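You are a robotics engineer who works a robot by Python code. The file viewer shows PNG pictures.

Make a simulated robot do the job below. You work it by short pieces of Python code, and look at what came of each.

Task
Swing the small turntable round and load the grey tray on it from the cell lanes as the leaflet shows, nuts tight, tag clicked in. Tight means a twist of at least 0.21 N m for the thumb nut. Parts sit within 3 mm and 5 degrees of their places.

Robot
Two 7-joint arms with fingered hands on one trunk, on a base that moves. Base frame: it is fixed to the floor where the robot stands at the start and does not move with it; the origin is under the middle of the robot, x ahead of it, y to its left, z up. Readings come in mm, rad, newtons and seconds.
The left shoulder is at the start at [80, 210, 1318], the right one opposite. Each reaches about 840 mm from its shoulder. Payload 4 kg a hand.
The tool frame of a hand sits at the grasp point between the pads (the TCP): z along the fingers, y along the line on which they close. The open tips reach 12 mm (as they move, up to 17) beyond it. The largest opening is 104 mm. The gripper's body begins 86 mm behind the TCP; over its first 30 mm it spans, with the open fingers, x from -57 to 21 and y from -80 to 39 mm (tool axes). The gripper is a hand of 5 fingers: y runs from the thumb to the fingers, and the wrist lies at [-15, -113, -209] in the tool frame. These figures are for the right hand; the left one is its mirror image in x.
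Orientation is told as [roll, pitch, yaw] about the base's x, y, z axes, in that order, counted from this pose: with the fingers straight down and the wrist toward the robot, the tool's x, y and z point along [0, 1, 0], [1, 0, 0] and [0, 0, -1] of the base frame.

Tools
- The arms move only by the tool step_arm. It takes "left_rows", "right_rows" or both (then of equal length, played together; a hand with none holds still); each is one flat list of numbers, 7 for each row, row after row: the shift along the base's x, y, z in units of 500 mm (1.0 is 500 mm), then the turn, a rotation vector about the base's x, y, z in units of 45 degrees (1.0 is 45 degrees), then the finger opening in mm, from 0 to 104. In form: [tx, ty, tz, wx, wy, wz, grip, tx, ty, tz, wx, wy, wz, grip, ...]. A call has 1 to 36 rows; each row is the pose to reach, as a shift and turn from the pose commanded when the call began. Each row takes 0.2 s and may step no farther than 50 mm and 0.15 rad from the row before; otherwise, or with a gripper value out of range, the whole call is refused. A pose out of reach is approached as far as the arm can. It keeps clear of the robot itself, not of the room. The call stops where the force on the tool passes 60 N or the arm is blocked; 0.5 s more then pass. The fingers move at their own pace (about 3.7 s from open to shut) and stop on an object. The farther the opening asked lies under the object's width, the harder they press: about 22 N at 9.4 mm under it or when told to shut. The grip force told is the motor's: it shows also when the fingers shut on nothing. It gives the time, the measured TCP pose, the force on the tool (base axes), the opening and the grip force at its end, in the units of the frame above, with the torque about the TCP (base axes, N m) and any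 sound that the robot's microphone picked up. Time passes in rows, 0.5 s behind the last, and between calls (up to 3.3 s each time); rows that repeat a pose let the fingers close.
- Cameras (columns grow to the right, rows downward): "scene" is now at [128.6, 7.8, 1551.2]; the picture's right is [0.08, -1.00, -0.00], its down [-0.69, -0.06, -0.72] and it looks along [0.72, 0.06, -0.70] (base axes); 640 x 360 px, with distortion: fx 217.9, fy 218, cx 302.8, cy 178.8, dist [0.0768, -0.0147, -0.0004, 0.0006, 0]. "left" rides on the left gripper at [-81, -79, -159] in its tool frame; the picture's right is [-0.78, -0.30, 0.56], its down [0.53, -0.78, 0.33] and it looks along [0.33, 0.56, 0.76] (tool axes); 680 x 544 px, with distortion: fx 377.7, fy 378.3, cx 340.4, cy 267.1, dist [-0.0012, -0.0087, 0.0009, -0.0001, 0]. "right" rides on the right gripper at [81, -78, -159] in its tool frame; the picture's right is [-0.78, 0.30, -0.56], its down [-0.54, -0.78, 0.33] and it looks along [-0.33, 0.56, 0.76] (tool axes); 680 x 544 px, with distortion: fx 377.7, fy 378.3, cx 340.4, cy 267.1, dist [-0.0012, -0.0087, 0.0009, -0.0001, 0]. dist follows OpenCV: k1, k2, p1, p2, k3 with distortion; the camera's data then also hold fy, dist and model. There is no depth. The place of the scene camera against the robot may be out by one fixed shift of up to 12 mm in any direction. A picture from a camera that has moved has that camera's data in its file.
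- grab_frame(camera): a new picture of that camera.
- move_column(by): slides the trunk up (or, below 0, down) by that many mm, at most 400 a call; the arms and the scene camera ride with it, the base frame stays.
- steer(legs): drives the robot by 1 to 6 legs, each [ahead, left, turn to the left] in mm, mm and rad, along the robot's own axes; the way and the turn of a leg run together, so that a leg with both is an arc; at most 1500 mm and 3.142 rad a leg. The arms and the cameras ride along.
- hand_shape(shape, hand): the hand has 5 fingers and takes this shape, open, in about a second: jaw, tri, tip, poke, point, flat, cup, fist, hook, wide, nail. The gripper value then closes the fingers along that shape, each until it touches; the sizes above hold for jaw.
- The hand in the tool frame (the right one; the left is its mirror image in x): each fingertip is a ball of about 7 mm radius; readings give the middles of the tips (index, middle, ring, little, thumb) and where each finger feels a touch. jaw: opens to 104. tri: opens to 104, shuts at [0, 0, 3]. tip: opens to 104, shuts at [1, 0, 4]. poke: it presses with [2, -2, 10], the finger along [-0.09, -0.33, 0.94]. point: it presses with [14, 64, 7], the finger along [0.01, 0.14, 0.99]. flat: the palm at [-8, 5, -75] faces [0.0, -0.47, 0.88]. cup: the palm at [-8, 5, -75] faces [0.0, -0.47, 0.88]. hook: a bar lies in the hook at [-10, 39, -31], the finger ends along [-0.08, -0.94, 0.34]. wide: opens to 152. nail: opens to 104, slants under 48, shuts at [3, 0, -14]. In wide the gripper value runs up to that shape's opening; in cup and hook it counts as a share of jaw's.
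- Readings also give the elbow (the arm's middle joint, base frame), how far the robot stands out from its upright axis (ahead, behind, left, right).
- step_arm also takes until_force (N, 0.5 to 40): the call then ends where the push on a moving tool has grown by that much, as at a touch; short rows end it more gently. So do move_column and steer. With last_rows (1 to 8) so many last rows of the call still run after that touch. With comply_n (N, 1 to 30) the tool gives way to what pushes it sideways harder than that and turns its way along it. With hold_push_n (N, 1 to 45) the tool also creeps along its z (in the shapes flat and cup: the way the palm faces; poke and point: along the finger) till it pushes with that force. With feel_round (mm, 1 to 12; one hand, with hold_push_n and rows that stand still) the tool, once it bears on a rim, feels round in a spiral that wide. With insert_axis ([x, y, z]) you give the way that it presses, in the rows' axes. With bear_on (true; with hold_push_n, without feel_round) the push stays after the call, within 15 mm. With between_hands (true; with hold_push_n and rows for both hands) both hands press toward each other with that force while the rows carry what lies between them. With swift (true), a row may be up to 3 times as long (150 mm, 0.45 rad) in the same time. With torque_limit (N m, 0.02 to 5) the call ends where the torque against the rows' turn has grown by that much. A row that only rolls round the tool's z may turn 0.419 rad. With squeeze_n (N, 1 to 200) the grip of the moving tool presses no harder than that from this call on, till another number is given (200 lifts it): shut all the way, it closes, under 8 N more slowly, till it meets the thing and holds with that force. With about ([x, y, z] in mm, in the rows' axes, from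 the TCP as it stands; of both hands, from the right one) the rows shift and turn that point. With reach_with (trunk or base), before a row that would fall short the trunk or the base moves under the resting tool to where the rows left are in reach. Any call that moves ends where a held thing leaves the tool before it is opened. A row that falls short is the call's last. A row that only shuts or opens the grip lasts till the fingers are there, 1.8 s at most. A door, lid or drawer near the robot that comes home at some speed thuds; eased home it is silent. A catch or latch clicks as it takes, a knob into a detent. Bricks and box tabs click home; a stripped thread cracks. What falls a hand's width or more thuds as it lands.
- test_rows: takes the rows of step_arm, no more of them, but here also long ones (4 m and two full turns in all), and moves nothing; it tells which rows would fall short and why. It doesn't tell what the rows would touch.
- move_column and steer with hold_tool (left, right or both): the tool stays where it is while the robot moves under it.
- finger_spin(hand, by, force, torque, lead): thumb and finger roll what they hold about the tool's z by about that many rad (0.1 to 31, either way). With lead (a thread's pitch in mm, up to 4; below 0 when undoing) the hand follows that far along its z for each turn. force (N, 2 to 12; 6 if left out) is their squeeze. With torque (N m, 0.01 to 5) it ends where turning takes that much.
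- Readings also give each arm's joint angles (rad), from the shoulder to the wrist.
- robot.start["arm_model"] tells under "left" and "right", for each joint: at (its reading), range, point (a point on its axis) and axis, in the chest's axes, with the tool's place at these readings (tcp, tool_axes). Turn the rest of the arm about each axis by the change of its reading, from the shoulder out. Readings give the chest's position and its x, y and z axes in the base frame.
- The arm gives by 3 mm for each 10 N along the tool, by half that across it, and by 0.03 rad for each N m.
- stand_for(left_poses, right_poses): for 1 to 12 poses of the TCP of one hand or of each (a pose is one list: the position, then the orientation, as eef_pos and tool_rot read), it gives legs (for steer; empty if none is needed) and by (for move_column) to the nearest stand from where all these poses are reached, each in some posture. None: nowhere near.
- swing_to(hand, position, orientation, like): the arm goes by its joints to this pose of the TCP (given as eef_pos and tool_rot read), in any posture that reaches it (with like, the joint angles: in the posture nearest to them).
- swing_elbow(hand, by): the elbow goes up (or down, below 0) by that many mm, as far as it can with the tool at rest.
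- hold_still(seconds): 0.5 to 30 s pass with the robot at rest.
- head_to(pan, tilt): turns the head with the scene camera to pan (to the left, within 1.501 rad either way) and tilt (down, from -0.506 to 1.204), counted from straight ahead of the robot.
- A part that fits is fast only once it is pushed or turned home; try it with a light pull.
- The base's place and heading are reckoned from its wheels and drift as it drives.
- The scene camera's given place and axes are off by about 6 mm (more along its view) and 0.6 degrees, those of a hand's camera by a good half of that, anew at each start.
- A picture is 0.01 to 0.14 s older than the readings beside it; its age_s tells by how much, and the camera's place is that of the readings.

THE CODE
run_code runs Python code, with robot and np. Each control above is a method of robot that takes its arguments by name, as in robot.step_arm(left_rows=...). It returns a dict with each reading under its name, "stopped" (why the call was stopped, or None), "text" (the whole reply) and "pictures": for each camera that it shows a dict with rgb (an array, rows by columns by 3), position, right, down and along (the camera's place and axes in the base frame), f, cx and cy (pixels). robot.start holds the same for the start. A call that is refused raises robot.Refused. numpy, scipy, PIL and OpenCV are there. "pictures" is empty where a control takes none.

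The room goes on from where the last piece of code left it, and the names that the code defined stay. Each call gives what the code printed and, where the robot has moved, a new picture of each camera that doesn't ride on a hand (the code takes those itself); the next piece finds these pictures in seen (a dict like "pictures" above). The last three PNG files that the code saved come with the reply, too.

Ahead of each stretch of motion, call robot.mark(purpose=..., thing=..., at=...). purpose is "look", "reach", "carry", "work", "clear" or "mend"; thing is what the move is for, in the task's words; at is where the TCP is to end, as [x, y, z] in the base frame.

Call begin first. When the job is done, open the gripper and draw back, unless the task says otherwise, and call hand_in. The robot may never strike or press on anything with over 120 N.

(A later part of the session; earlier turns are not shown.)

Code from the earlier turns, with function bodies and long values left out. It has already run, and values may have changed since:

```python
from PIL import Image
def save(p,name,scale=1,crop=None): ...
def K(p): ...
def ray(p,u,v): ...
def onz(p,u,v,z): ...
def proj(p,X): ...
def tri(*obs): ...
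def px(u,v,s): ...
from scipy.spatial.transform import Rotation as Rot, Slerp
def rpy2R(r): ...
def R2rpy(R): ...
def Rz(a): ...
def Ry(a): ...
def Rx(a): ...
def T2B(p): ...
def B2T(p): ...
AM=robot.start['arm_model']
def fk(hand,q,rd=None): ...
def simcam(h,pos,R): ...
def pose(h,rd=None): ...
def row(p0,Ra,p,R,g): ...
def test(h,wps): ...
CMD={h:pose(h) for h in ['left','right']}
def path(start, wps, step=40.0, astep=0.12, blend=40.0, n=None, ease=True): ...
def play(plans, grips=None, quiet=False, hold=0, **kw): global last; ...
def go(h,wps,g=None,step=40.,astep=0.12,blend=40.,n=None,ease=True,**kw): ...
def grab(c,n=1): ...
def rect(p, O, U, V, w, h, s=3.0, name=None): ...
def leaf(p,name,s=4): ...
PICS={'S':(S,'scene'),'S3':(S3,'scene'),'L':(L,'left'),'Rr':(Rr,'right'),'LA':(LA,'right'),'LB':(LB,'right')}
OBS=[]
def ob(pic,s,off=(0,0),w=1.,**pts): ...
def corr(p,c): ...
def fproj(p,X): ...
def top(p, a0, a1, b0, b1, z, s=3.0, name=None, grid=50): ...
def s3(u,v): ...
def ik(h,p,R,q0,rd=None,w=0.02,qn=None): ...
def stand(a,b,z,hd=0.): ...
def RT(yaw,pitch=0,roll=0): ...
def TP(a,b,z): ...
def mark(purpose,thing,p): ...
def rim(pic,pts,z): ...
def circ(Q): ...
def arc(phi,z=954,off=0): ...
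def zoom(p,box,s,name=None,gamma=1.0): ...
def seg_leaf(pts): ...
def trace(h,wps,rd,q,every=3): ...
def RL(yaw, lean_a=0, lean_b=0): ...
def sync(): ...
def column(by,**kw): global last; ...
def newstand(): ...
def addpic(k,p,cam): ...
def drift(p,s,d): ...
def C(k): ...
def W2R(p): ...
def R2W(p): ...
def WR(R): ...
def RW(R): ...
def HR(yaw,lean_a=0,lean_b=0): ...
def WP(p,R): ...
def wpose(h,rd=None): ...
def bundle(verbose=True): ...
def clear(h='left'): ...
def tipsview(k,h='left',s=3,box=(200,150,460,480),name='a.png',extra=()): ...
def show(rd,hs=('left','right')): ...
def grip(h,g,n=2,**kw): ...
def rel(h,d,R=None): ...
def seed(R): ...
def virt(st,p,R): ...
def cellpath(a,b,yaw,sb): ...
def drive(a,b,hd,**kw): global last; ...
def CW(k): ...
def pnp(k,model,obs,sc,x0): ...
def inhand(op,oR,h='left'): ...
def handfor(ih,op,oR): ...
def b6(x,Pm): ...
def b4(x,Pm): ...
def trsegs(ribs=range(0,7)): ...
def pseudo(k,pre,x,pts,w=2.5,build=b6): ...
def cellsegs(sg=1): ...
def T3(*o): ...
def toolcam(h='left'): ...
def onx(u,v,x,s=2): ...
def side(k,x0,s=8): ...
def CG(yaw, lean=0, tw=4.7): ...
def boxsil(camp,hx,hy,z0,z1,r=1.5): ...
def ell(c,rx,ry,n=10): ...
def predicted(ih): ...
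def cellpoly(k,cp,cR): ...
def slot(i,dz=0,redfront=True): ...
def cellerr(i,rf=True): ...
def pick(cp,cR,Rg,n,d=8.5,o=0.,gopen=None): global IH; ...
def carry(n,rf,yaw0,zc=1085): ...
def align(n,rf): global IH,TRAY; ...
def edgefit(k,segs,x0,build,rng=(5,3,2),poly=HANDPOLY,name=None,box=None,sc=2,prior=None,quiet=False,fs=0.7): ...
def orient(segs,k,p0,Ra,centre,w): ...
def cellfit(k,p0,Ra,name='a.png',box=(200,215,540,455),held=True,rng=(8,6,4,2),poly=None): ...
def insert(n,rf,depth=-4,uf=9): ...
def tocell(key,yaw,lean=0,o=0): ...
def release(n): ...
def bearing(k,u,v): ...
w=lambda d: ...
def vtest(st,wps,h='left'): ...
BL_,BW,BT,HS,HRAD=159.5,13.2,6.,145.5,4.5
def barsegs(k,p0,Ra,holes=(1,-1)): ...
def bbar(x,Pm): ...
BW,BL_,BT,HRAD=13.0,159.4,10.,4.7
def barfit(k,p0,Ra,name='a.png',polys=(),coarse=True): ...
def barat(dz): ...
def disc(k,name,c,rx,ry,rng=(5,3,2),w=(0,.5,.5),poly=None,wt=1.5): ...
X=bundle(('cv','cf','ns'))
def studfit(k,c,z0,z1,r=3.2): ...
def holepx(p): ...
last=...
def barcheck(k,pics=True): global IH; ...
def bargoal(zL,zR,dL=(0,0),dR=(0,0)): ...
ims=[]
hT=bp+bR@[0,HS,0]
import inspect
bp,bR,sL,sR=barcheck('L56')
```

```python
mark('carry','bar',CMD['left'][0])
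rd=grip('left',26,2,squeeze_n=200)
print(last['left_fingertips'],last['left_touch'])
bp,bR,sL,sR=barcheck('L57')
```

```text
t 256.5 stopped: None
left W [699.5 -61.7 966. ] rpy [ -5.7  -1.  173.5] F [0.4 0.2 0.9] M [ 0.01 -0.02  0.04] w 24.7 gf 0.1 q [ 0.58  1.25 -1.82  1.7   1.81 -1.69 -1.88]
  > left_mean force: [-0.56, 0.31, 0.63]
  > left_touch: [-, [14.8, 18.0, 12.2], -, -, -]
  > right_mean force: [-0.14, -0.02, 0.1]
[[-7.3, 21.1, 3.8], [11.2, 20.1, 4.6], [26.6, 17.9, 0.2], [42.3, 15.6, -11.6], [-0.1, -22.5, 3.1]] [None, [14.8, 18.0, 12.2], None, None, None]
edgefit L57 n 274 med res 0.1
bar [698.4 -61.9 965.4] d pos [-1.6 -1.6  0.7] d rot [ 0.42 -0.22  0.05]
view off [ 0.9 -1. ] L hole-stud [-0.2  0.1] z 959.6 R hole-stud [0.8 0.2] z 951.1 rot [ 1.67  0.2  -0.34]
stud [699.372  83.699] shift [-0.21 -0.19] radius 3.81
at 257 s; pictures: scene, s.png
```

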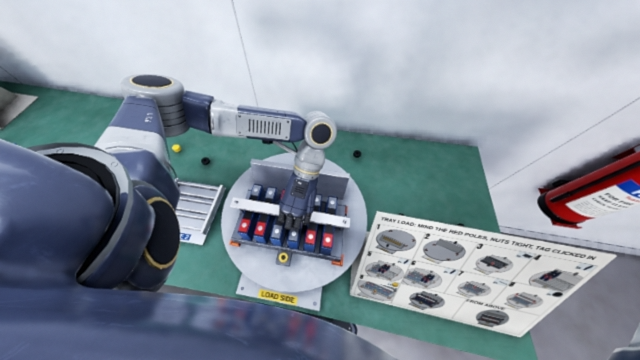

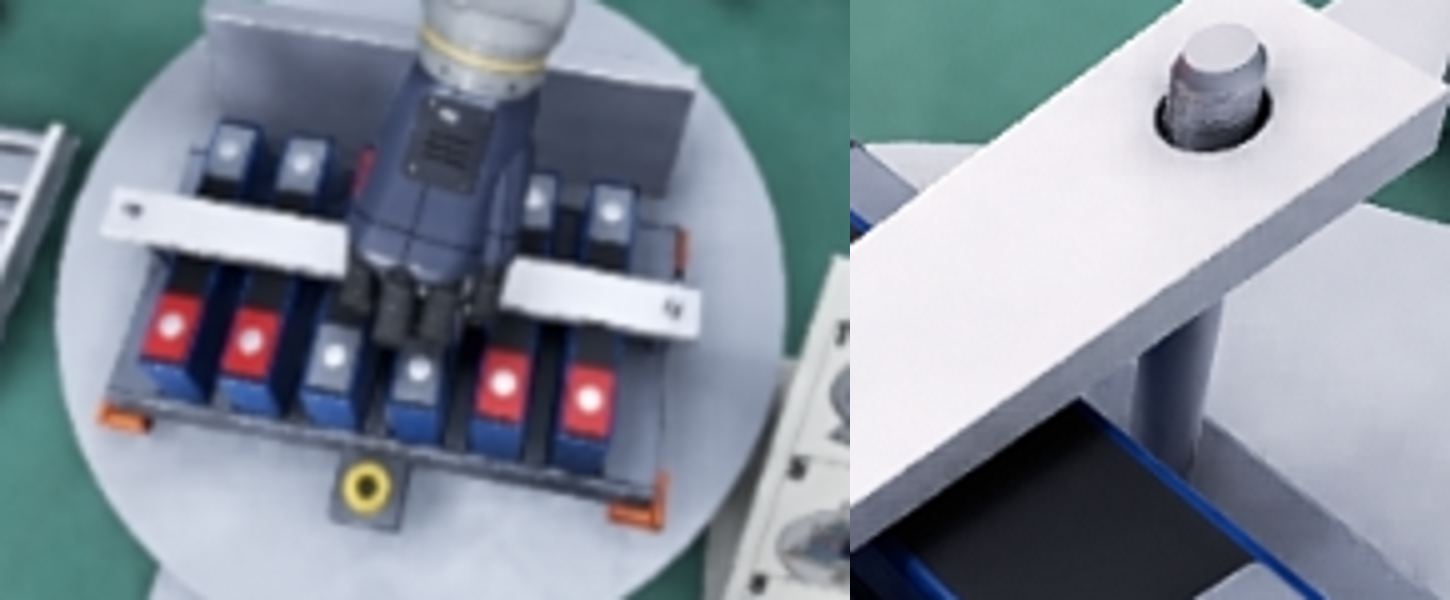

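```python
k='L57'
for n in ['cf1','cf2','cf3','cf4','cf5','cf6','cb4','cb5','cv1','cv2','cv3','cv4','cv5','cv6']:
    c=B2T(X[n]);print(n,c.round(1),fproj(CW(k),c)[0].round(1),None if n[1]=='v' else disc(k,None,c,5.7,5.7,rng=(8,5,3,2)))
for i,(u,v) in enumerate([(1283,593),(1075,712),(888,824)]):
    c=B2T(X['cf%d'%(i+1)])+(B2T(X['cb4'])-B2T(X['cf4']));print('cb',i+1,c.round(1),fproj(CW(k),c)[0]*2,disc(k,None,c,5.7,5.7,rng=(8,5,3,2)))
p=grab('left',8)
zoom(p,(585,100,660,175),14,'a.png');zoom(p,(480,130,680,330),6,'b.png',.5)
zoom(grab('scene',10),(220,180,360,250),9,'c.png');
```

```text
cf1 [646.5  49.  958.6] [477.1 142.9] [ 1.381 -1.234  1.007]
cf2 [645.2   5.9 958.9] [409.3 191.5] [ 1.719 -1.087  1.009]
cf3 [645.  -37.8 957.9] [347.6 239.3] [ 0.872 -1.001  0.99 ]
cf4 [646.1 -82.3 958. ] [289.5 285. ] None
cf5 [ 645.8 -126.4  958. ] [235.3 325.5] None
cf6 [ 645.9 -170.   959. ] [184.5 363. ] None
cb4 [750.3 -82.5 960.7] [359.  461.5] [0.63  0.143 0.986]
cb5 [ 749.8 -127.2  958.3] [283.2 507.6] [ 0.424 -0.288  0.991]
cv1 [698.3  48.5 953.4] [545.5 208.8] None
cv2 [697.    5.4 953.8] [464.4 261.2] None
cv3 [696.9 -38.3 953.1] [391.6 312.2] None
cv4 [698.  -82.5 953.1] [324.5 361. ] None
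cv5 [ 697.9 -126.9  953.7] [261. 404.] None
cv6 [ 698.1 -170.4  955.2] [202.3 443.6] None
cb 1 [750.7  48.8 961.3] [1291.492  572.56 ] [ 0.691 -2.685  0.97 ]
cb 2 [749.5   5.8 961.7] [1078.419  695.586] [ 0.84  -1.843  0.966]
cb 3 [749.3 -37.9 960.6] [889.145 811.953] [ 0.699 -1.208  0.985]
at 257 s; pictures: a.png, b.png, c.png
```

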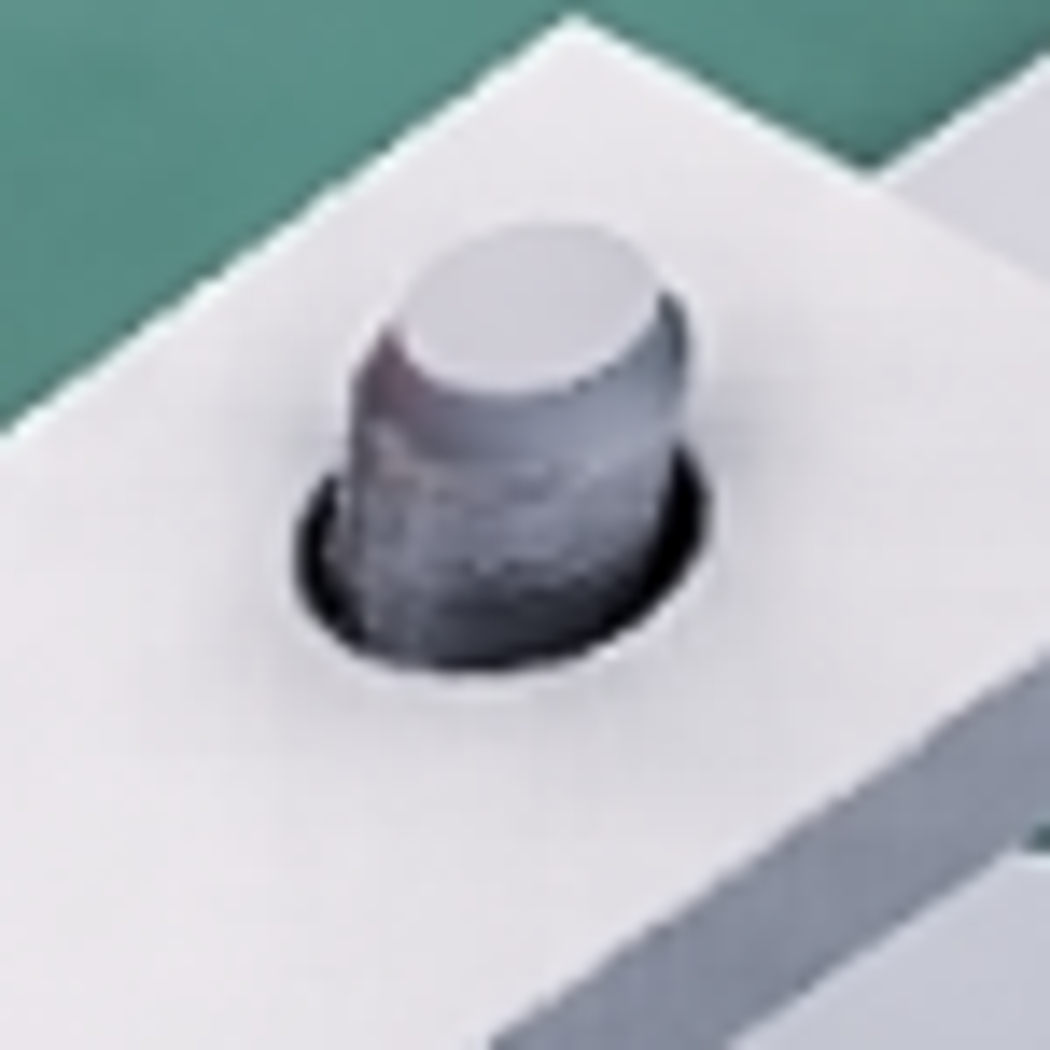

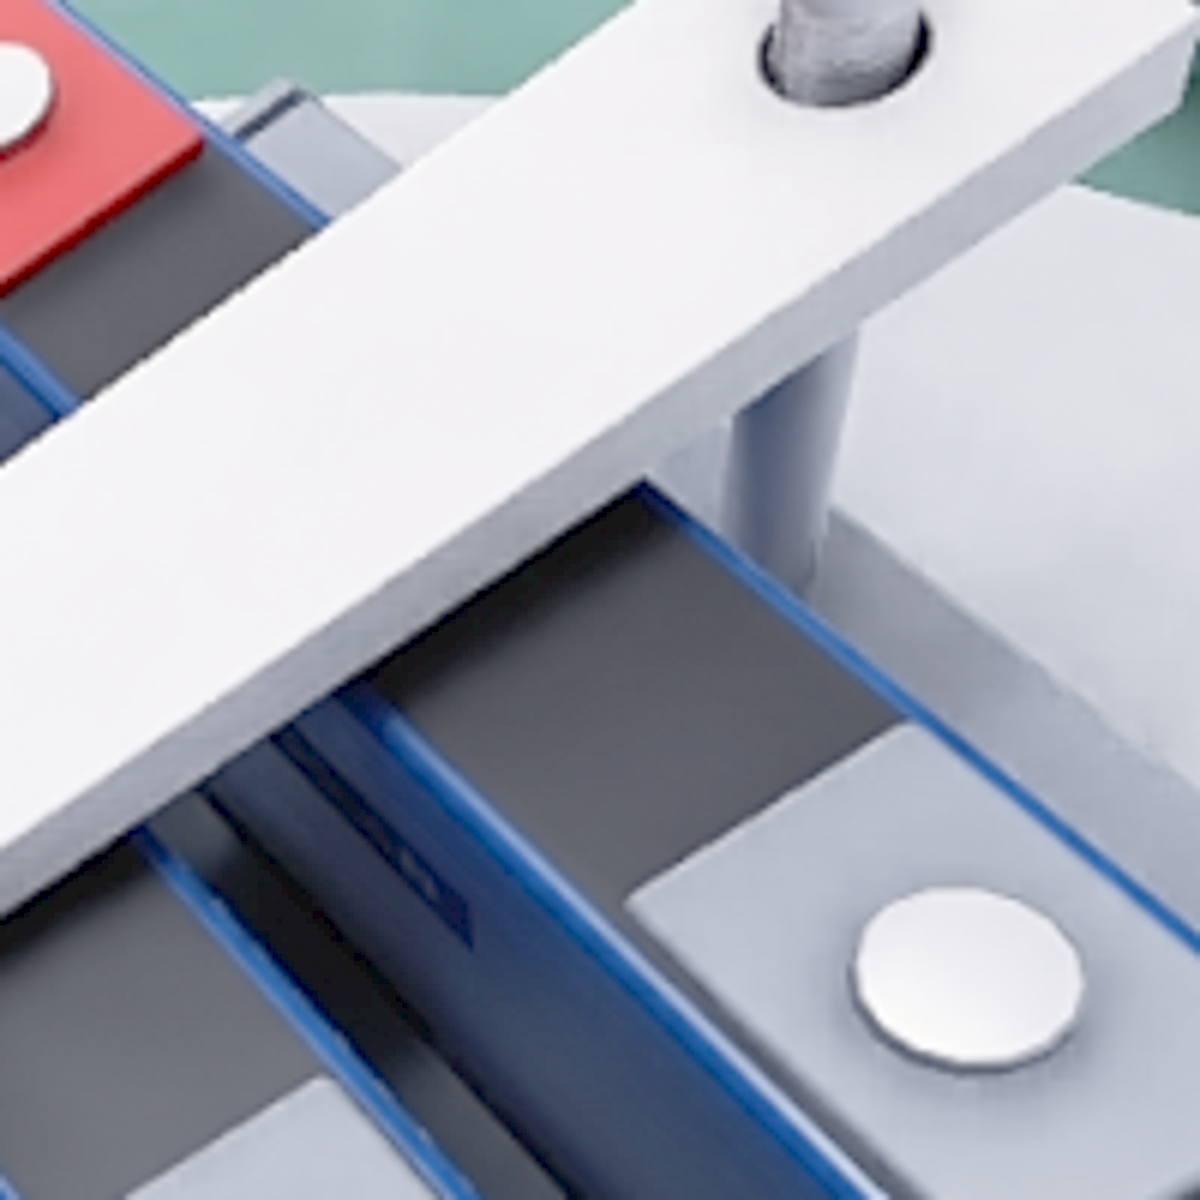

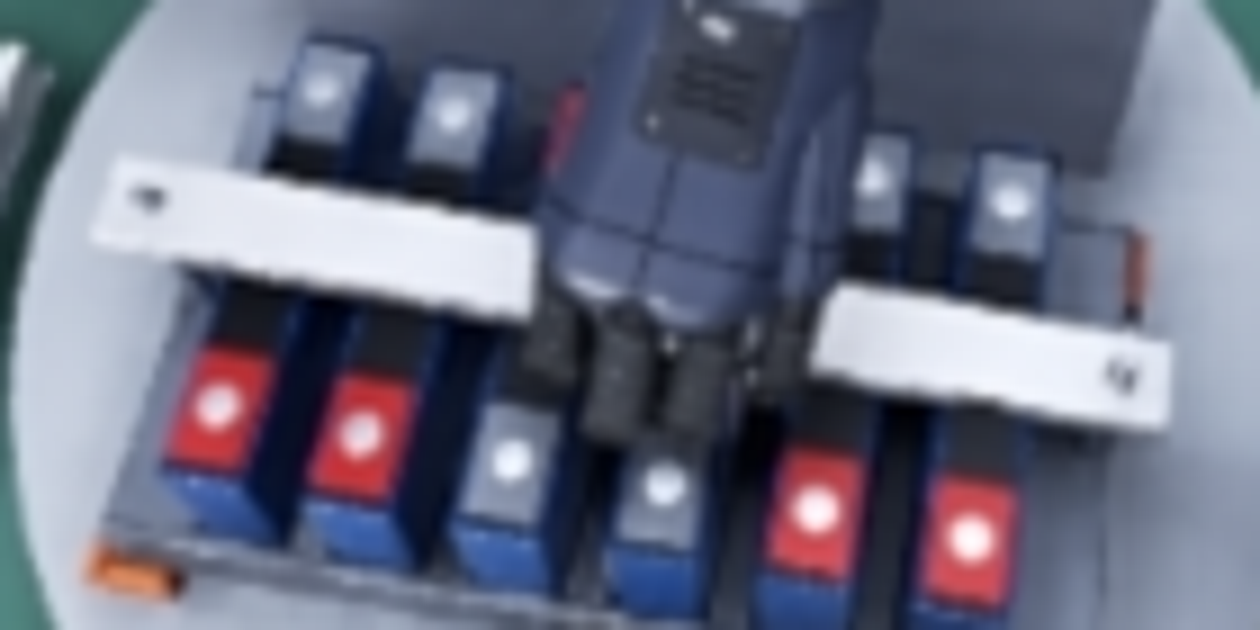

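```python
print(robot.start['arm_model']['left'])
sync()
for yaw in (180,170,-170,-150,-120,-90):
    print(yaw,test('left',[WP((698,-61,990),HR(175)),WP((698,50,985),HR(yaw)),WP((698,50,973),HR(yaw))]))
```

```text
{'at': [0.0918, 0.54734, -0.04573, 2.10347, 0.05585, -2.00242, -0.00436], 'range': [[-1.8675, 1.8675], [-1.15192, 2.16421], [-2.56563, 2.56563], [0.03491, 2.56563], [-2.86234, 2.86234], [-2.00713, 2.00713], [-3.00197, 3.00197]], 'point': [[76.5, 210.0, 70.3], [76.7, 210.0, 0.3], [123.5, 214.3, -76.4], [215.7, 223.6, -265.9], [243.2, 222.8, -171.8], [339.1, 223.6, 8.2], [381.5, 223.6, -47.5]], 'axis': [[-0.0025, 0.0, 1.0], [0.0916, -0.9958, 0.0002], [-0.5203, -0.0477, 0.8526], [0.0527, -0.9983, -0.0237], [-0.4701, -0.0038, -0.8826], [0.0033, -1.0, 0.0026], [-0.605, 0.0, 0.7962]], 'slides': [False, False, False, False, False, False, False], 'tcp': [453.4, 208.6, -200.5], 'tool_axes': [[0.0001, 1.0, 0.0001], [1.0, -0.0001, 0.004], [0.004, 0.0001, -1.0]]}
180 every row is in reach
left fingertips at the last pose, as now bent (base frame): [[676.0, -123.0, 969.0], [672.0, -141.0, 969.0], [669.0, -157.0, 973.0], [667.0, -173.0, 985.0], [715.0, -142.0, 970.0]]
170 every row is in reach
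left fingertips at the last pose, as now bent (base frame): [[679.0, -120.0, 969.0], [672.0, -137.0, 969.0], [666.0, -152.0, 973.0], [661.0, -167.0, 985.0], [714.0, -145.0, 970.0]]
-170 every row is in reach
left fingertips at the last pose, as now bent (base frame): [[674.0, -126.0, 969.0], [673.0, -144.0, 969.0], [673.0, -161.0, 973.0], [674.0, -177.0, 985.0], [716.0, -138.0, 970.0]]
-150 every row is in reach
left fingertips at the last pose, as now bent (base frame): [[672.0, -134.0, 969.0], [678.0, -151.0, 969.0], [683.0, -166.0, 973.0], [689.0, -181.0, 985.0], [716.0, -131.0, 970.0]]
-120 every row is in reach
left fingertips at the last pose, as now bent (base frame): [[674.0, -145.0, 969.0], [687.0, -157.0, 969.0], [700.0, -168.0, 973.0], [712.0, -178.0, 985.0], [710.0, -121.0, 970.0]]
-90 every row is in reach
left fingertips at the last pose, as now bent (base frame): [[682.0, -154.0, 969.0], [699.0, -158.0, 969.0], [715.0, -161.0, 973.0], [731.0, -163.0, 985.0], [700.0, -115.0, 970.0]]
at 257 s; pictures: scene
```

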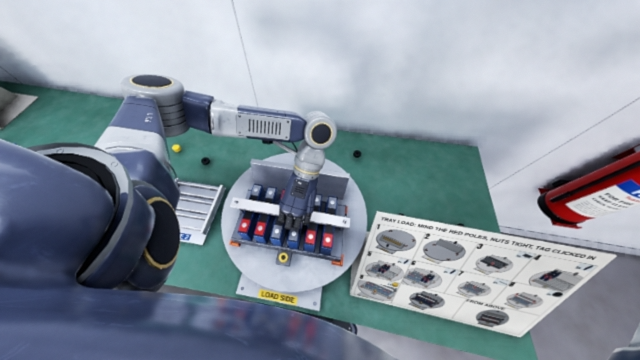

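```python
sync()
Rp=HR(-165)
mark('reach','bar',W2R((698.5,52,981)))
p0,R0w=wpose('left')
pl=path(CMD['left'],[WP(p0+[0,3,28],R0w),WP((698.5,52,994),Rp),WP((698.5,52,985),Rp)],step=22,blend=10)
g=[26,26,26]+[2]*(len(pl)-3)
rd=play({'left':pl},{'left':g})
print(last['left_fingertips'],last['left_touch'])
addpic('L58',grab('left',3),'left');save(PICS['L58'][0],'l.png',2)
```

```text
t 258.8 stopped: None
left W [698.3  52.7 983.9] rpy [  -0.2   -0.1 -165.6] F [-0.4  0.7  0.2] M [0.01 0.02 0.01] w 0.0 gf 2.8 q [ 1.22  1.31 -1.85  1.88  1.82 -1.67 -2.  ]
Traceback (most recent call last):
  File "code97", line 8, in <module>
    print(last['left_fingertips'],last['left_touch'])
                                  ~~~~^^^^^^^^^^^^^^
KeyError: 'left_touch'
at 259 s; pictures: scene
```

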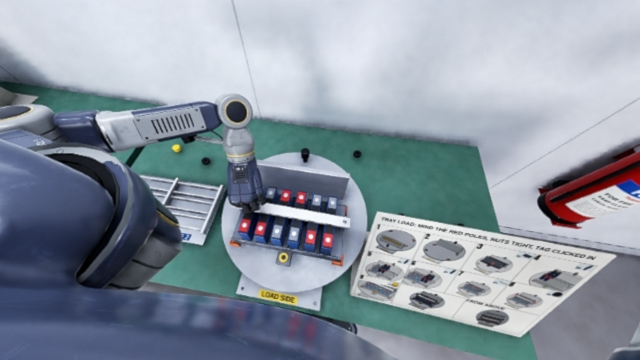

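```python
print(last['left_fingertips'])
addpic('L58',grab('left',5),'left');save(PICS['L58'][0],'l.png',2)
u=fproj(CW('L58'),np.array([698.5,84.7,972]))[0];print(u,CW('L58')['position'])
b=(int(u[0])-45,int(u[1])-45,int(u[0])+45,int(u[1])+45);print(b);zoom(PICS['L58'][0],b,12,'a.png');
zoom(grab('scene',10),(220,180,360,250),9,'c.png');
```

```text
[[-5.4, 4.3, 3.8], [10.7, 1.5, 3.7], [26.6, 3.6, 0.5], [42.9, 6.5, -11.9], [-0.2, -6.0, 2.7]]
[412.21  331.115] [ 749.26   148.967 1138.506]
(367, 286, 457, 376)
at 265 s; pictures: l.png, a.png, c.png
```

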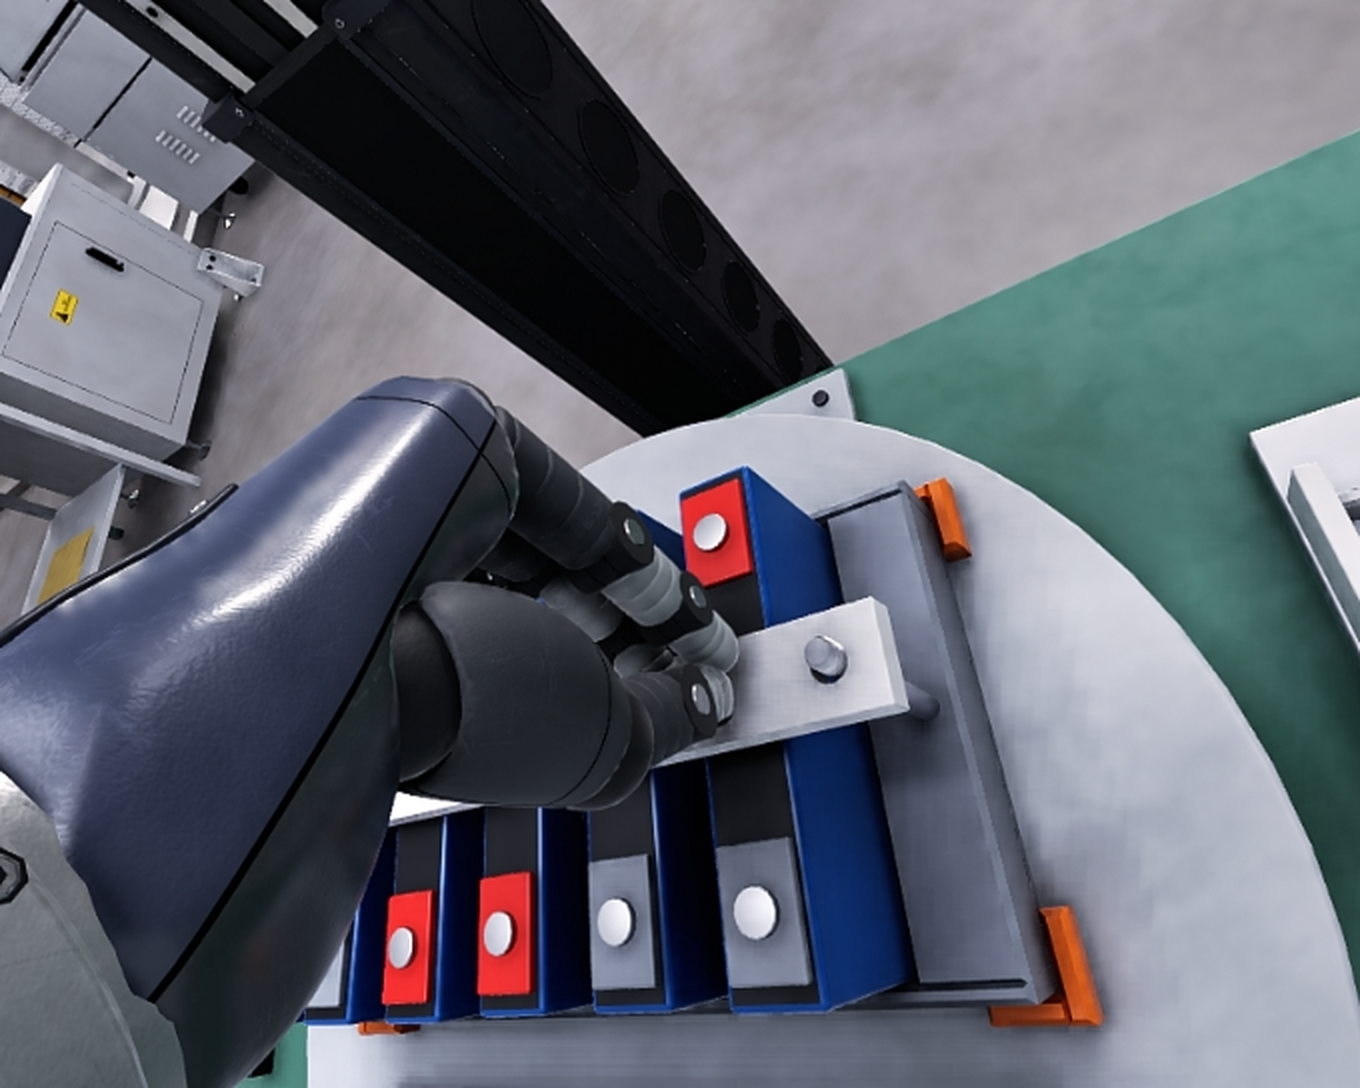

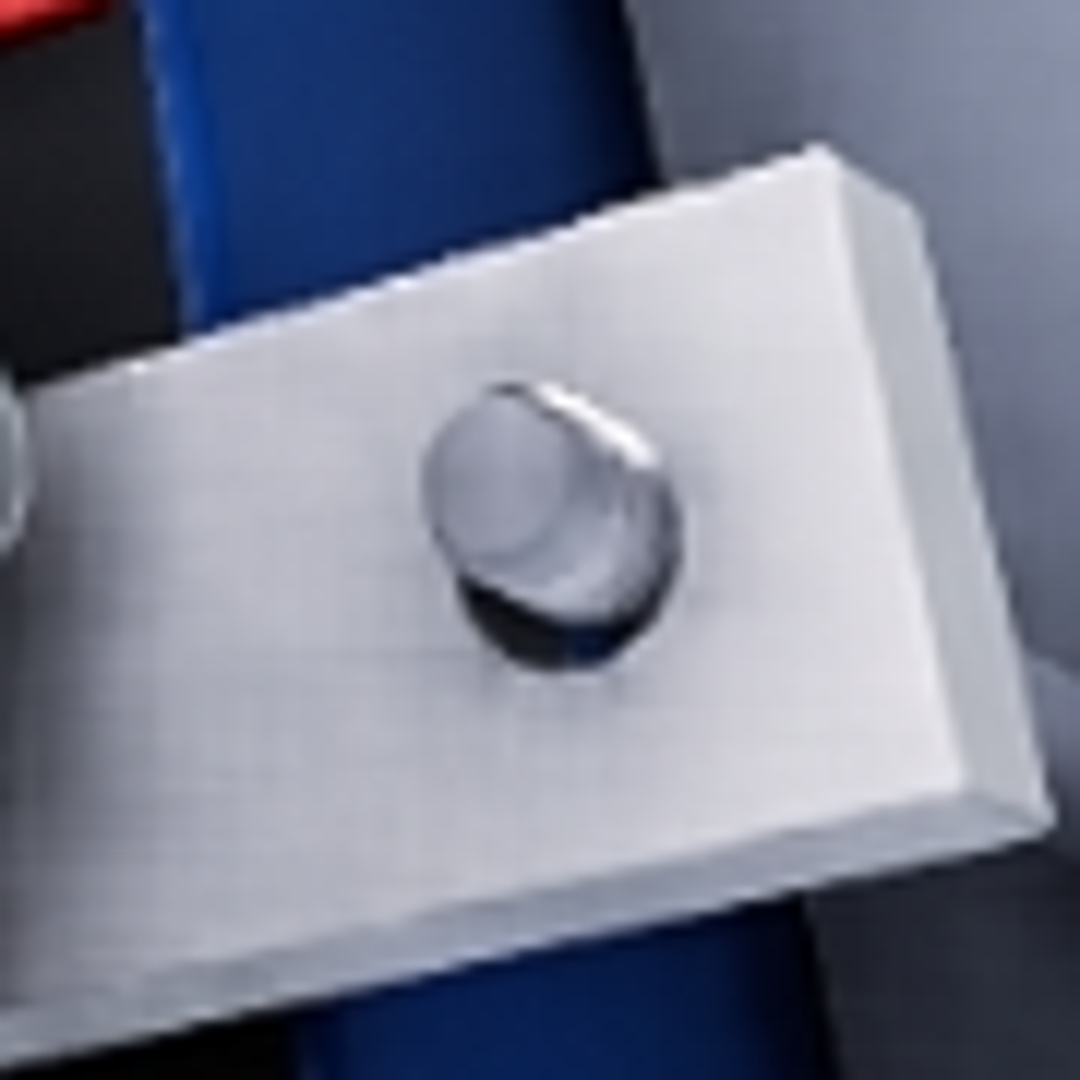

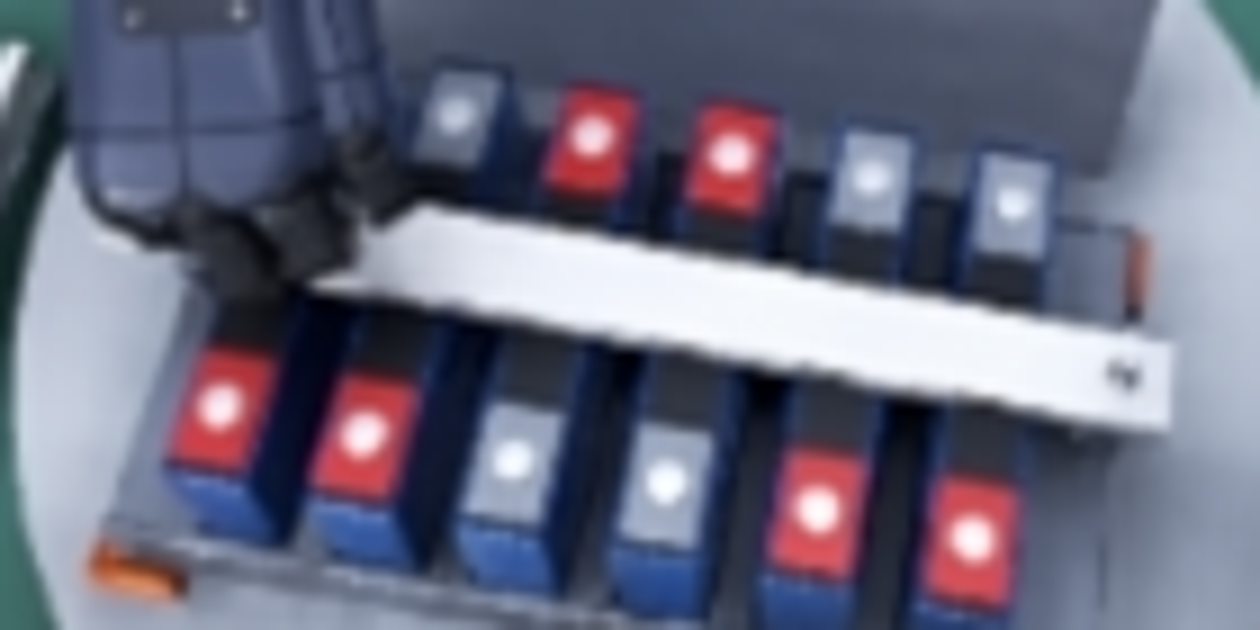

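```python
def rel_hole(k,hole,topc,z=969.3,zt=979.):
    h=onz(CW(k),*hole,z);t=onz(CW(k),*topc,zt);d=h[:2]-CW(k)['position'][:2];d/=np.linalg.norm(d);n=np.array([-d[1],d[0]])
    print(k,h.round(2),t.round(2),'n',n.round(2),'across',((h-t)[:2]@n).round(2),'along',((h-t)[:2]@d).round(2),'slope',np.linalg.norm(h[:2]-CW(k)['position'][:2])/(CW(k)['position'][2]-z));return n,(h-t)[:2]@n
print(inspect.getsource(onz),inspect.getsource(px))
f=lambda u,v,s,o:((u+.5)/s-.5+o[0],(v+.5)/s-.5+o[1])
n1,e1=rel_hole('L58',f(568,552,12,(367,286)),f(499,475,12,(367,286)))
n2,e2=rel_hole('L57',f(502,540,14,(585,100)),f(530,308,14,(585,100)))
print(np.linalg.solve(np.array([n1,n2]),[e1,e2]))
```

```text
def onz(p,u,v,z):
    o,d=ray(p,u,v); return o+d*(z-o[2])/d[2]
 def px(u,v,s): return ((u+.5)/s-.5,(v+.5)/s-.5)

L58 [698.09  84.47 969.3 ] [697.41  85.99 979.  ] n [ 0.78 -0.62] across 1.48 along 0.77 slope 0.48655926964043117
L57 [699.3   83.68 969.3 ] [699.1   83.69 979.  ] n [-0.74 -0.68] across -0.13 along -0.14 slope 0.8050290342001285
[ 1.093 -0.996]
at 265 s; pictures: none, as the robot has not moved
```

```python
sync()
mark('work','bar',W2R((696.5,54.5,974)))
pl=[rel('left',(0,0,-1.5)),rel('left',(0,0,-2))]+[rel('left',(0,0,-2))]*2+[rel('left',(-2.2*s,2.0*s,-2)) for s in np.linspace(1/6,1,6)]
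rd=play({'left':pl},hold=3,hold_push_n=3)
addpic('L59',grab('left',5),'left')
zoom(PICS['L59'][0],(340,260,480,400),8,'a.png');
```

```text
t 268.5 stopped: None
left W [694.   55.4 975.7] rpy [  -0.2   -0.1 -165.6] F [-0.6 -1.   1.7] M [-0.01 -0.   -0.02] w 0.0 gf 2.9 q [ 1.23  1.29 -1.87  1.88  1.79 -1.66 -2.01]
  > left_mean force: [-0.02, 0.24, 0.27]
  > left_touch: [-, [8.3, 0.9, 9.7], -, -, -]
  > right_mean force: [0.07, -0.09, 0.11]
at 269 s; pictures: scene, a.png
```

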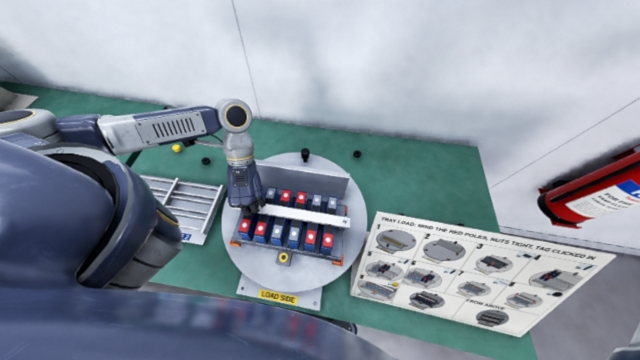

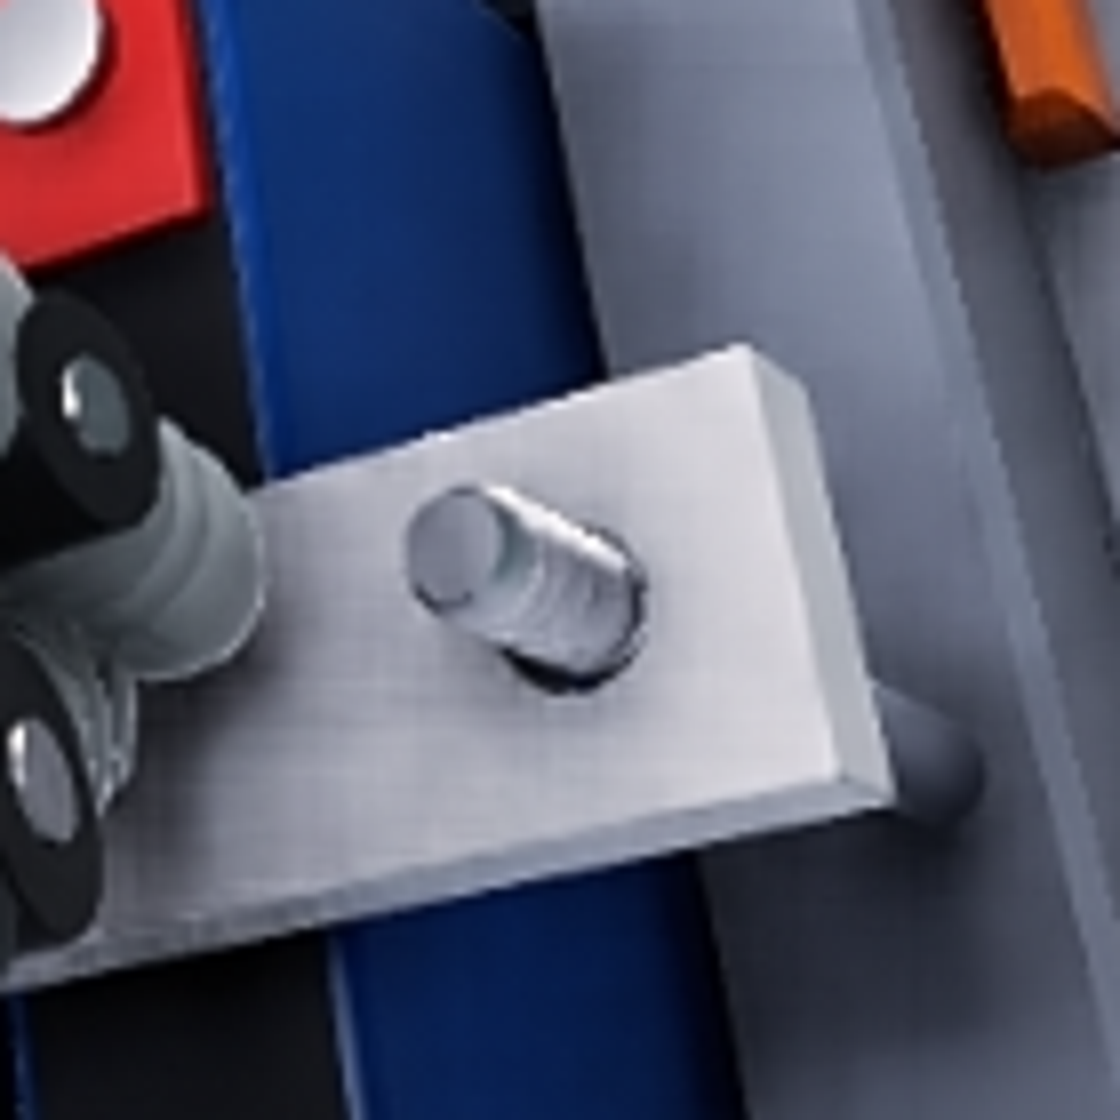

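```python
for z in (962,963.7,965): rel_hole('L59',f(572,607,8,(340,260)),f(457,548,8,(340,260)),z=z)
addpic('S59',grab('scene',10),'scene');zoom(PICS['S59'][0],(220,180,360,250),9,'c.png');save(PICS['S59'][0],'sc.png',2)
print(last['text'])
for n in ('nut1','nut2','tag','nseat','nsL'): print(n,B2T(X[n]).round(1),sum(o[1]==n for o in OBS))
```

```text
L59 [698.77  85.2  962.  ] [698.91  85.87 979.  ] n [ 0.8 -0.6] across 0.29 along 0.63 slope 0.48964147069630015
L59 [699.27  85.86 963.7 ] [698.91  85.87 979.  ] n [ 0.8 -0.6] across 0.29 along -0.2 slope 0.48964147069630004
L59 [699.65  86.38 965.  ] [698.91  85.87 979.  ] n [ 0.8 -0.6] across 0.29 along -0.84 slope 0.4896414706963001
t: 268.5
left_eef_pos: [692.7, -131.0, 975.7]
left_tool_rot: [-0.003, -0.002, 3.114]
left_wrist_force: [-0.9, -0.8, 1.7]
left_mean force: [-0.02, 0.24, 0.27]
left_ft_torque: [-0.01, 0.0, -0.02]
left_width: 0.0
left_grip_force: 2.9
left_shape: jaw
left_fingertips: [[-7.5, -0.4, 3.4], [11.7, 4.0, 4.4], [26.6, 3.6, 0.5], [42.9, 6.5, -11.9], [3.0, -4.0, 0.0]]
left_touch: [-, [8.3, 0.9, 9.7], -, -, -]
left_joint angles: [1.23, 1.288, -1.873, 1.88, 1.791, -1.656, -2.012]
left_elbow: [706.9, 133.7, 1233.7]
right_eef_pos: [602.2, -1083.6, 1139.5]
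right_tool_rot: [0.003, 0.003, -0.976]
right_wrist_force: [-0.5, -0.1, 0.8]
right_mean force: [0.07, -0.09, 0.11]
right_ft_torque: [0.0, -0.05, -0.03]
right_width: 0.0
right_grip_force: 0.1
right_shape: point
right_fingertips: [[14.6, 62.6, 0.2], [-9.2, -7.2, -57.0], [-25.3, -9.8, -62.0], [-36.8, -9.1, -67.4], [17.1, 30.9, -27.2]]
right_joint angles: [0.728, 1.4, 0.157, 0.48, 0.019, -1.251, -0.288]
right_elbow: [441.5, -727.5, 1242.4]
left joints allow a turn about the tool's z of: [2.443, -1.92]
trunk travel left (down, up): [-687.0, 153.0]
robot x, y, heading: [349.2, -234.3, -0.462]
stands out: [674.0, 270.0, 559.0, 715.0]
chest position: [353.6, -236.6, 1312.5]
chest axes: [[0.8964, -0.4433, -0.0025], [0.4433, 0.8964, 0.0005], [0.002, -0.0016, 1.0]]
head pan, tilt: [0.353, 1.049]
nut1 [903.8 318.8 814.9] 4
nut2 [1038.2 -254.   815.5] 7
tag [939.8 448.8 820.7] 3
nseat [596.2 -59.7 885.2] 2
nsL [698.4  84.9 979.1] 2
at 269 s; pictures: c.png, sc.png
```

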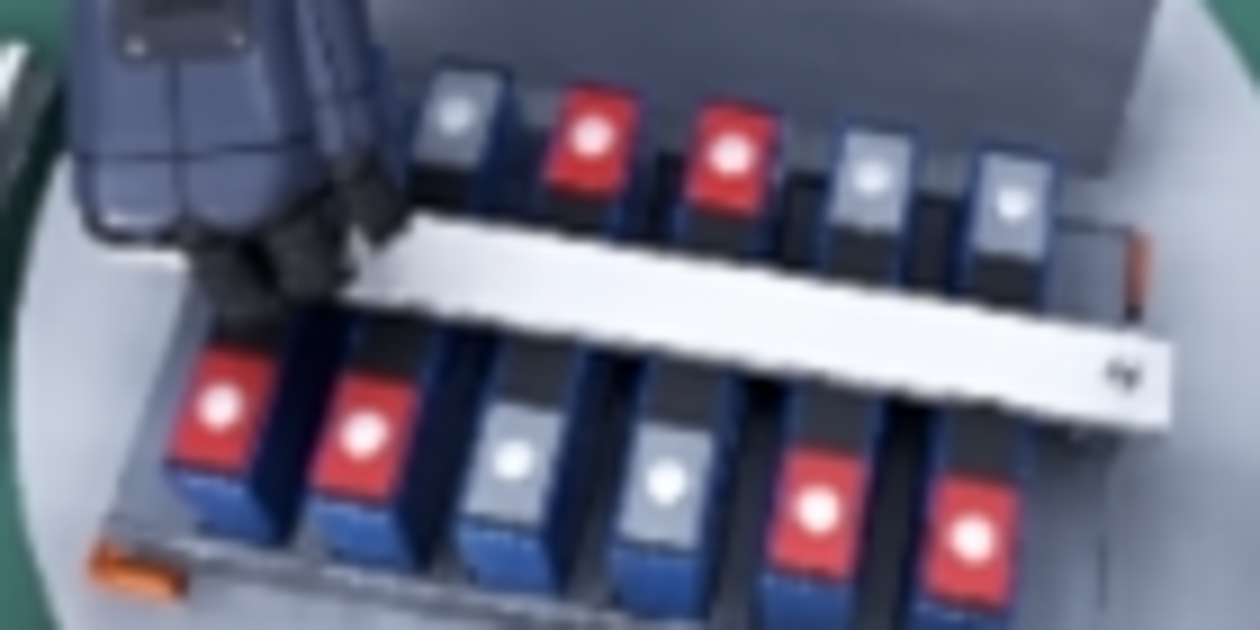

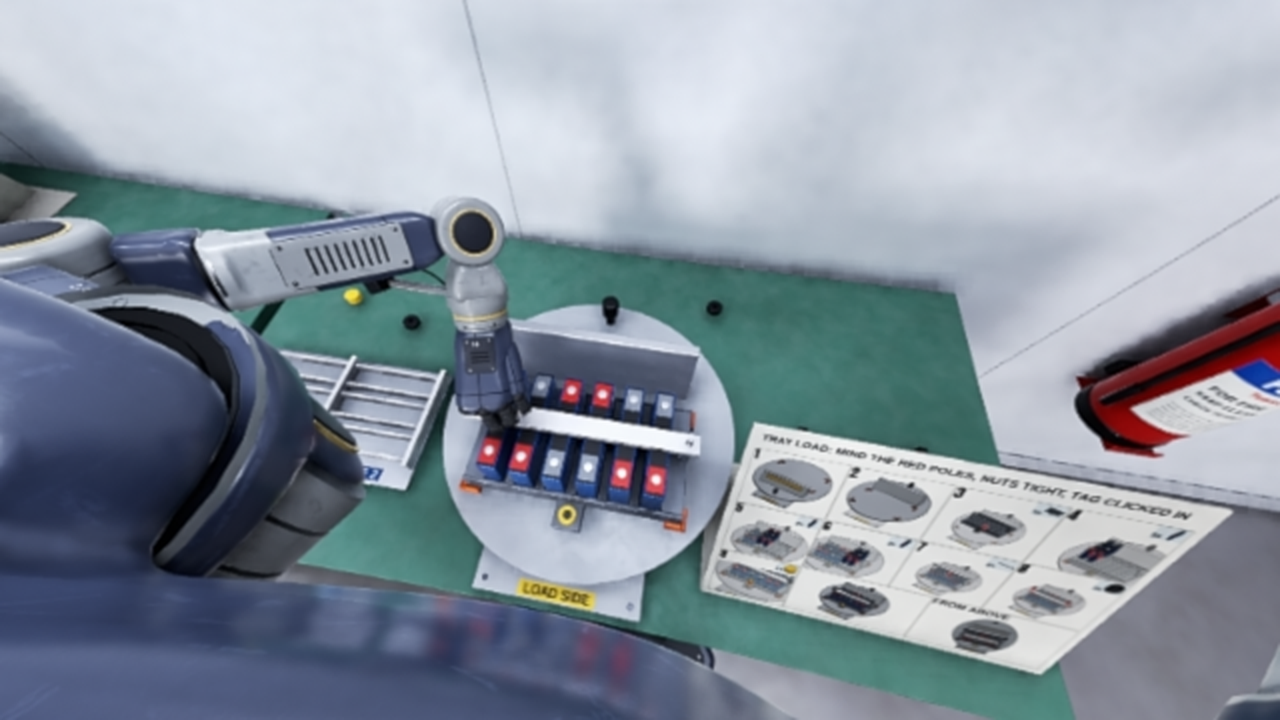

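```python
lo,hi=np.array(AM['left']['range']).T
qc=np.array(last['left_joint angles'])
def follow(wps,q=None,start=None):
    q=qc.copy() if q is None else q;pl=path(start or CMD['left'],wps,step=30,astep=.1);mm=9;em=0
    for p,R in pl:
        q,e=ik('left',p,R,q);mm=min(mm,np.minimum(q-lo,hi-q).min());em=max(em,e)
    return q,round(mm,2),round(em,3)
for nm,P in (('nut1',(903.8,318.8,813)),('sL',(698.5,84.7,976)),('nut2',(1038,-254,813)),('sR',(695.8,-206.3,976)),('tag',(940,449,818)),('seat',(596,-60,900))):
    for yaw in (-160,-130,-100,-70,-40,-10,20):
        q,mm,em=follow([WP((700,60,1020),HR(-165)),WP((P[0],P[1],1020),HR(yaw)),WP(P,HR(yaw))])
        print(nm,yaw,q.round(2),mm,em,test('left',[WP((700,60,1020),HR(-165)),WP((P[0],P[1],1020),HR(yaw)),WP(P,HR(yaw))]).split('\n')[0][:80] if yaw<0 else '')
```

```text
nut1 -160 [ 0.85  1.12 -1.8   0.32  1.57 -1.49 -2.98] 0.02 0.295 left hand would fall short: row 2, 3 (row 2: joint 6, 7 at its end (1 is at the 
nut1 -130 [ 0.83  1.11 -1.76  0.05  1.9  -1.52 -2.91] 0.02 0.223 left hand would fall short: row 3 (row 3: joint 4 at its end (1 is at the should
nut1 -100 [ 0.93  1.09 -1.63  0.05  2.   -1.47 -2.54] 0.02 0.156 left hand would fall short: row 3 (row 3: joint 4 at its end (1 is at the should
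nut1 -70 [ 1.01  1.07 -1.54  0.05  2.1  -1.39 -2.19] 0.02 0.015 every row is in reach
nut1 -40 [ 1.41  1.   -1.62  0.67  1.97 -0.96 -1.56] 0.25 0.0 every row is in reach
nut1 -10 [ 1.6   1.   -1.82  1.01  1.66 -0.54 -0.76] 0.11 0.0 every row is in reach
nut1 20 [ 1.43  1.27 -2.33  1.21 -2.65  0.31 -1.78] 0.02 0.638 
sL -160 [ 1.33  1.31 -1.87  1.84  1.8  -1.67 -2.06] 0.3 0.0 every row is in reach
sL -130 [ 1.56  1.27 -1.87  1.89  1.83 -1.5  -1.77] 0.3 0.0 every row is in reach
sL -100 [ 1.82  1.25 -1.91  1.99  1.78 -1.28 -1.45] 0.05 0.0 every row is in reach
sL -70 [ 1.81  1.66 -2.25  2.14  2.   -0.55 -1.22] 0.02 0.001 every row is in reach
sL -40 [ 1.72  1.84 -2.55  2.3   2.84  0.1  -1.67] 0.02 0.029 left hand would fall short: row 2, 3 (row 2: the arm would meet the robot's body
sL -10 [ 1.85  1.78 -2.55  2.35  2.84  0.28 -1.4 ] 0.02 0.223 left hand would fall short: row 2, 3 (row 2: the arm would meet the robot's body
sL 20 [ 0.24  1.49 -2.55  2.4   0.91 -1.89 -2.98] 0.02 0.507 
nut2 -160 [-0.22  1.12 -1.54  0.05  1.98 -1.03 -2.51] 0.02 0.644 left hand would fall short: row 2, 3 (row 2: joint 4 at its end (1 is at the sho
nut2 -130 [-0.18  1.1  -1.45  0.05  2.08 -0.93 -2.15] 0.02 0.489 left hand would fall short: row 2, 3 (row 2: joint 4 at its end (1 is at the sho
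nut2 -100 [-0.16  1.07 -1.38  0.05  2.12 -0.81 -1.77] 0.02 0.287 left hand would fall short: row 3 (row 3: joint 4 at its end (1 is at the should
nut2 -70 [-0.17  1.06 -1.35  0.05  2.05 -0.67 -1.29] 0.02 0.071 left hand would fall short: row 3 (row 3: joint 4 at its end (1 is at the should
nut2 -40 [-0.05  1.05 -1.66  0.39  1.46 -0.42 -0.03] 0.3 0.0 every row is in reach
nut2 -10 [-0.15  1.06 -1.68  0.42  0.77 -0.63  1.11] 0.3 0.0 every row is in reach
nut2 20 [-0.47  1.09 -2.55  0.05 -1.39  0.8  -1.62] 0.02 0.784 
sR -160 [ 0.34  1.21 -1.67  1.55  1.86 -1.36 -1.46] 0.31 0.0 every row is in reach
sR -130 [ 0.54  1.17 -1.73  1.77  1.66 -1.09 -0.97] 0.31 0.0 every row is in reach
sR -100 [ 0.7   1.09 -1.81  1.98  1.2  -0.93 -0.28] 0.31 0.0 every row is in reach
sR -70 [ 0.77  0.88 -1.87  2.14  0.59 -1.13  0.41] 0.31 0.0 every row is in reach
sR -40 [ 0.65  0.65 -1.87  2.18  0.12 -1.51  0.93] 0.23 0.0 every row is in reach
sR -10 [ 0.29  0.35 -1.55  2.08 -0.29 -1.88  1.18] 0.02 0.001 every row is in reach
sR 20 [-0.63  1.89 -2.55  2.01  1.26 -1.26 -2.98] 0.02 0.254 
tag -160 [ 0.91  1.16 -1.96  0.24  1.57 -1.18 -2.98] 0.02 0.677 left hand would fall short: row 2, 3 (row 2: joint 6, 7 at its end (1 is at the 
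tag -130 [ 0.94  1.15 -1.53  0.05  1.57 -1.23 -2.98] 0.02 0.622 left hand would fall short: row 2, 3 (row 2: joint 6, 7 at its end (1 is at the 
tag -100 [ 1.03  1.15 -1.83  0.05  2.16 -1.17 -2.66] 0.02 0.575 left hand would fall short: row 2, 3 (row 2: joint 4, 6 at its end (1 is at the 
tag -70 [ 1.09  1.12 -1.54  0.05  2.08 -1.08 -2.29] 0.02 0.448 left hand would fall short: row 2, 3 (row 2: joint 4 at its end (1 is at the sho
tag -40 [ 1.13  1.09 -1.47  0.05  2.16 -0.97 -1.93] 0.02 0.26 left hand would fall short: row 3 (row 3: joint 4 at its end (1 is at the should
tag -10 [ 1.14  1.07 -1.42  0.05  2.15 -0.85 -1.51] 0.02 0.042 left hand would fall short: row 3 (row 3: joint 4 at its end (1 is at the should
tag 20 [ 1.34  1.19 -2.17  0.69 -1.57  0.23 -2.98] 0.02 0.627 
seat -160 [ 0.99  1.05 -2.17  1.97  1.5  -1.24 -1.57] 0.31 0.0 every row is in reach
seat -130 [ 1.33  1.03 -2.31  2.09  1.35 -1.03 -1.26] 0.25 0.0 every row is in reach
seat -100 [ 1.69  1.03 -2.53  2.2   1.03 -0.81 -0.87] 0.03 0.0 every row is in reach
seat -70 [ 1.62  1.04 -2.55  2.24  0.74 -0.8  -0.13] 0.02 0.21 left hand would fall short: row 2, 3 (row 2: the arm would meet the robot's body
seat -40 [ 0.52  1.08 -2.55  2.31  0.16 -1.53  1.72] 0.02 0.319 left hand would fall short: row 2, 3 (row 2: the arm would meet the robot's body
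seat -10 [-0.04  1.03 -2.55  2.22  0.37 -1.93  2.72] 0.02 0.541 left hand would fall short: row 2, 3 (row 2: the arm would meet the robot's body
seat 20 [-0.38  1.23 -2.5   2.16  0.87 -1.74 -2.85] 0.02 0.0
at 269 s; pictures: scene
```

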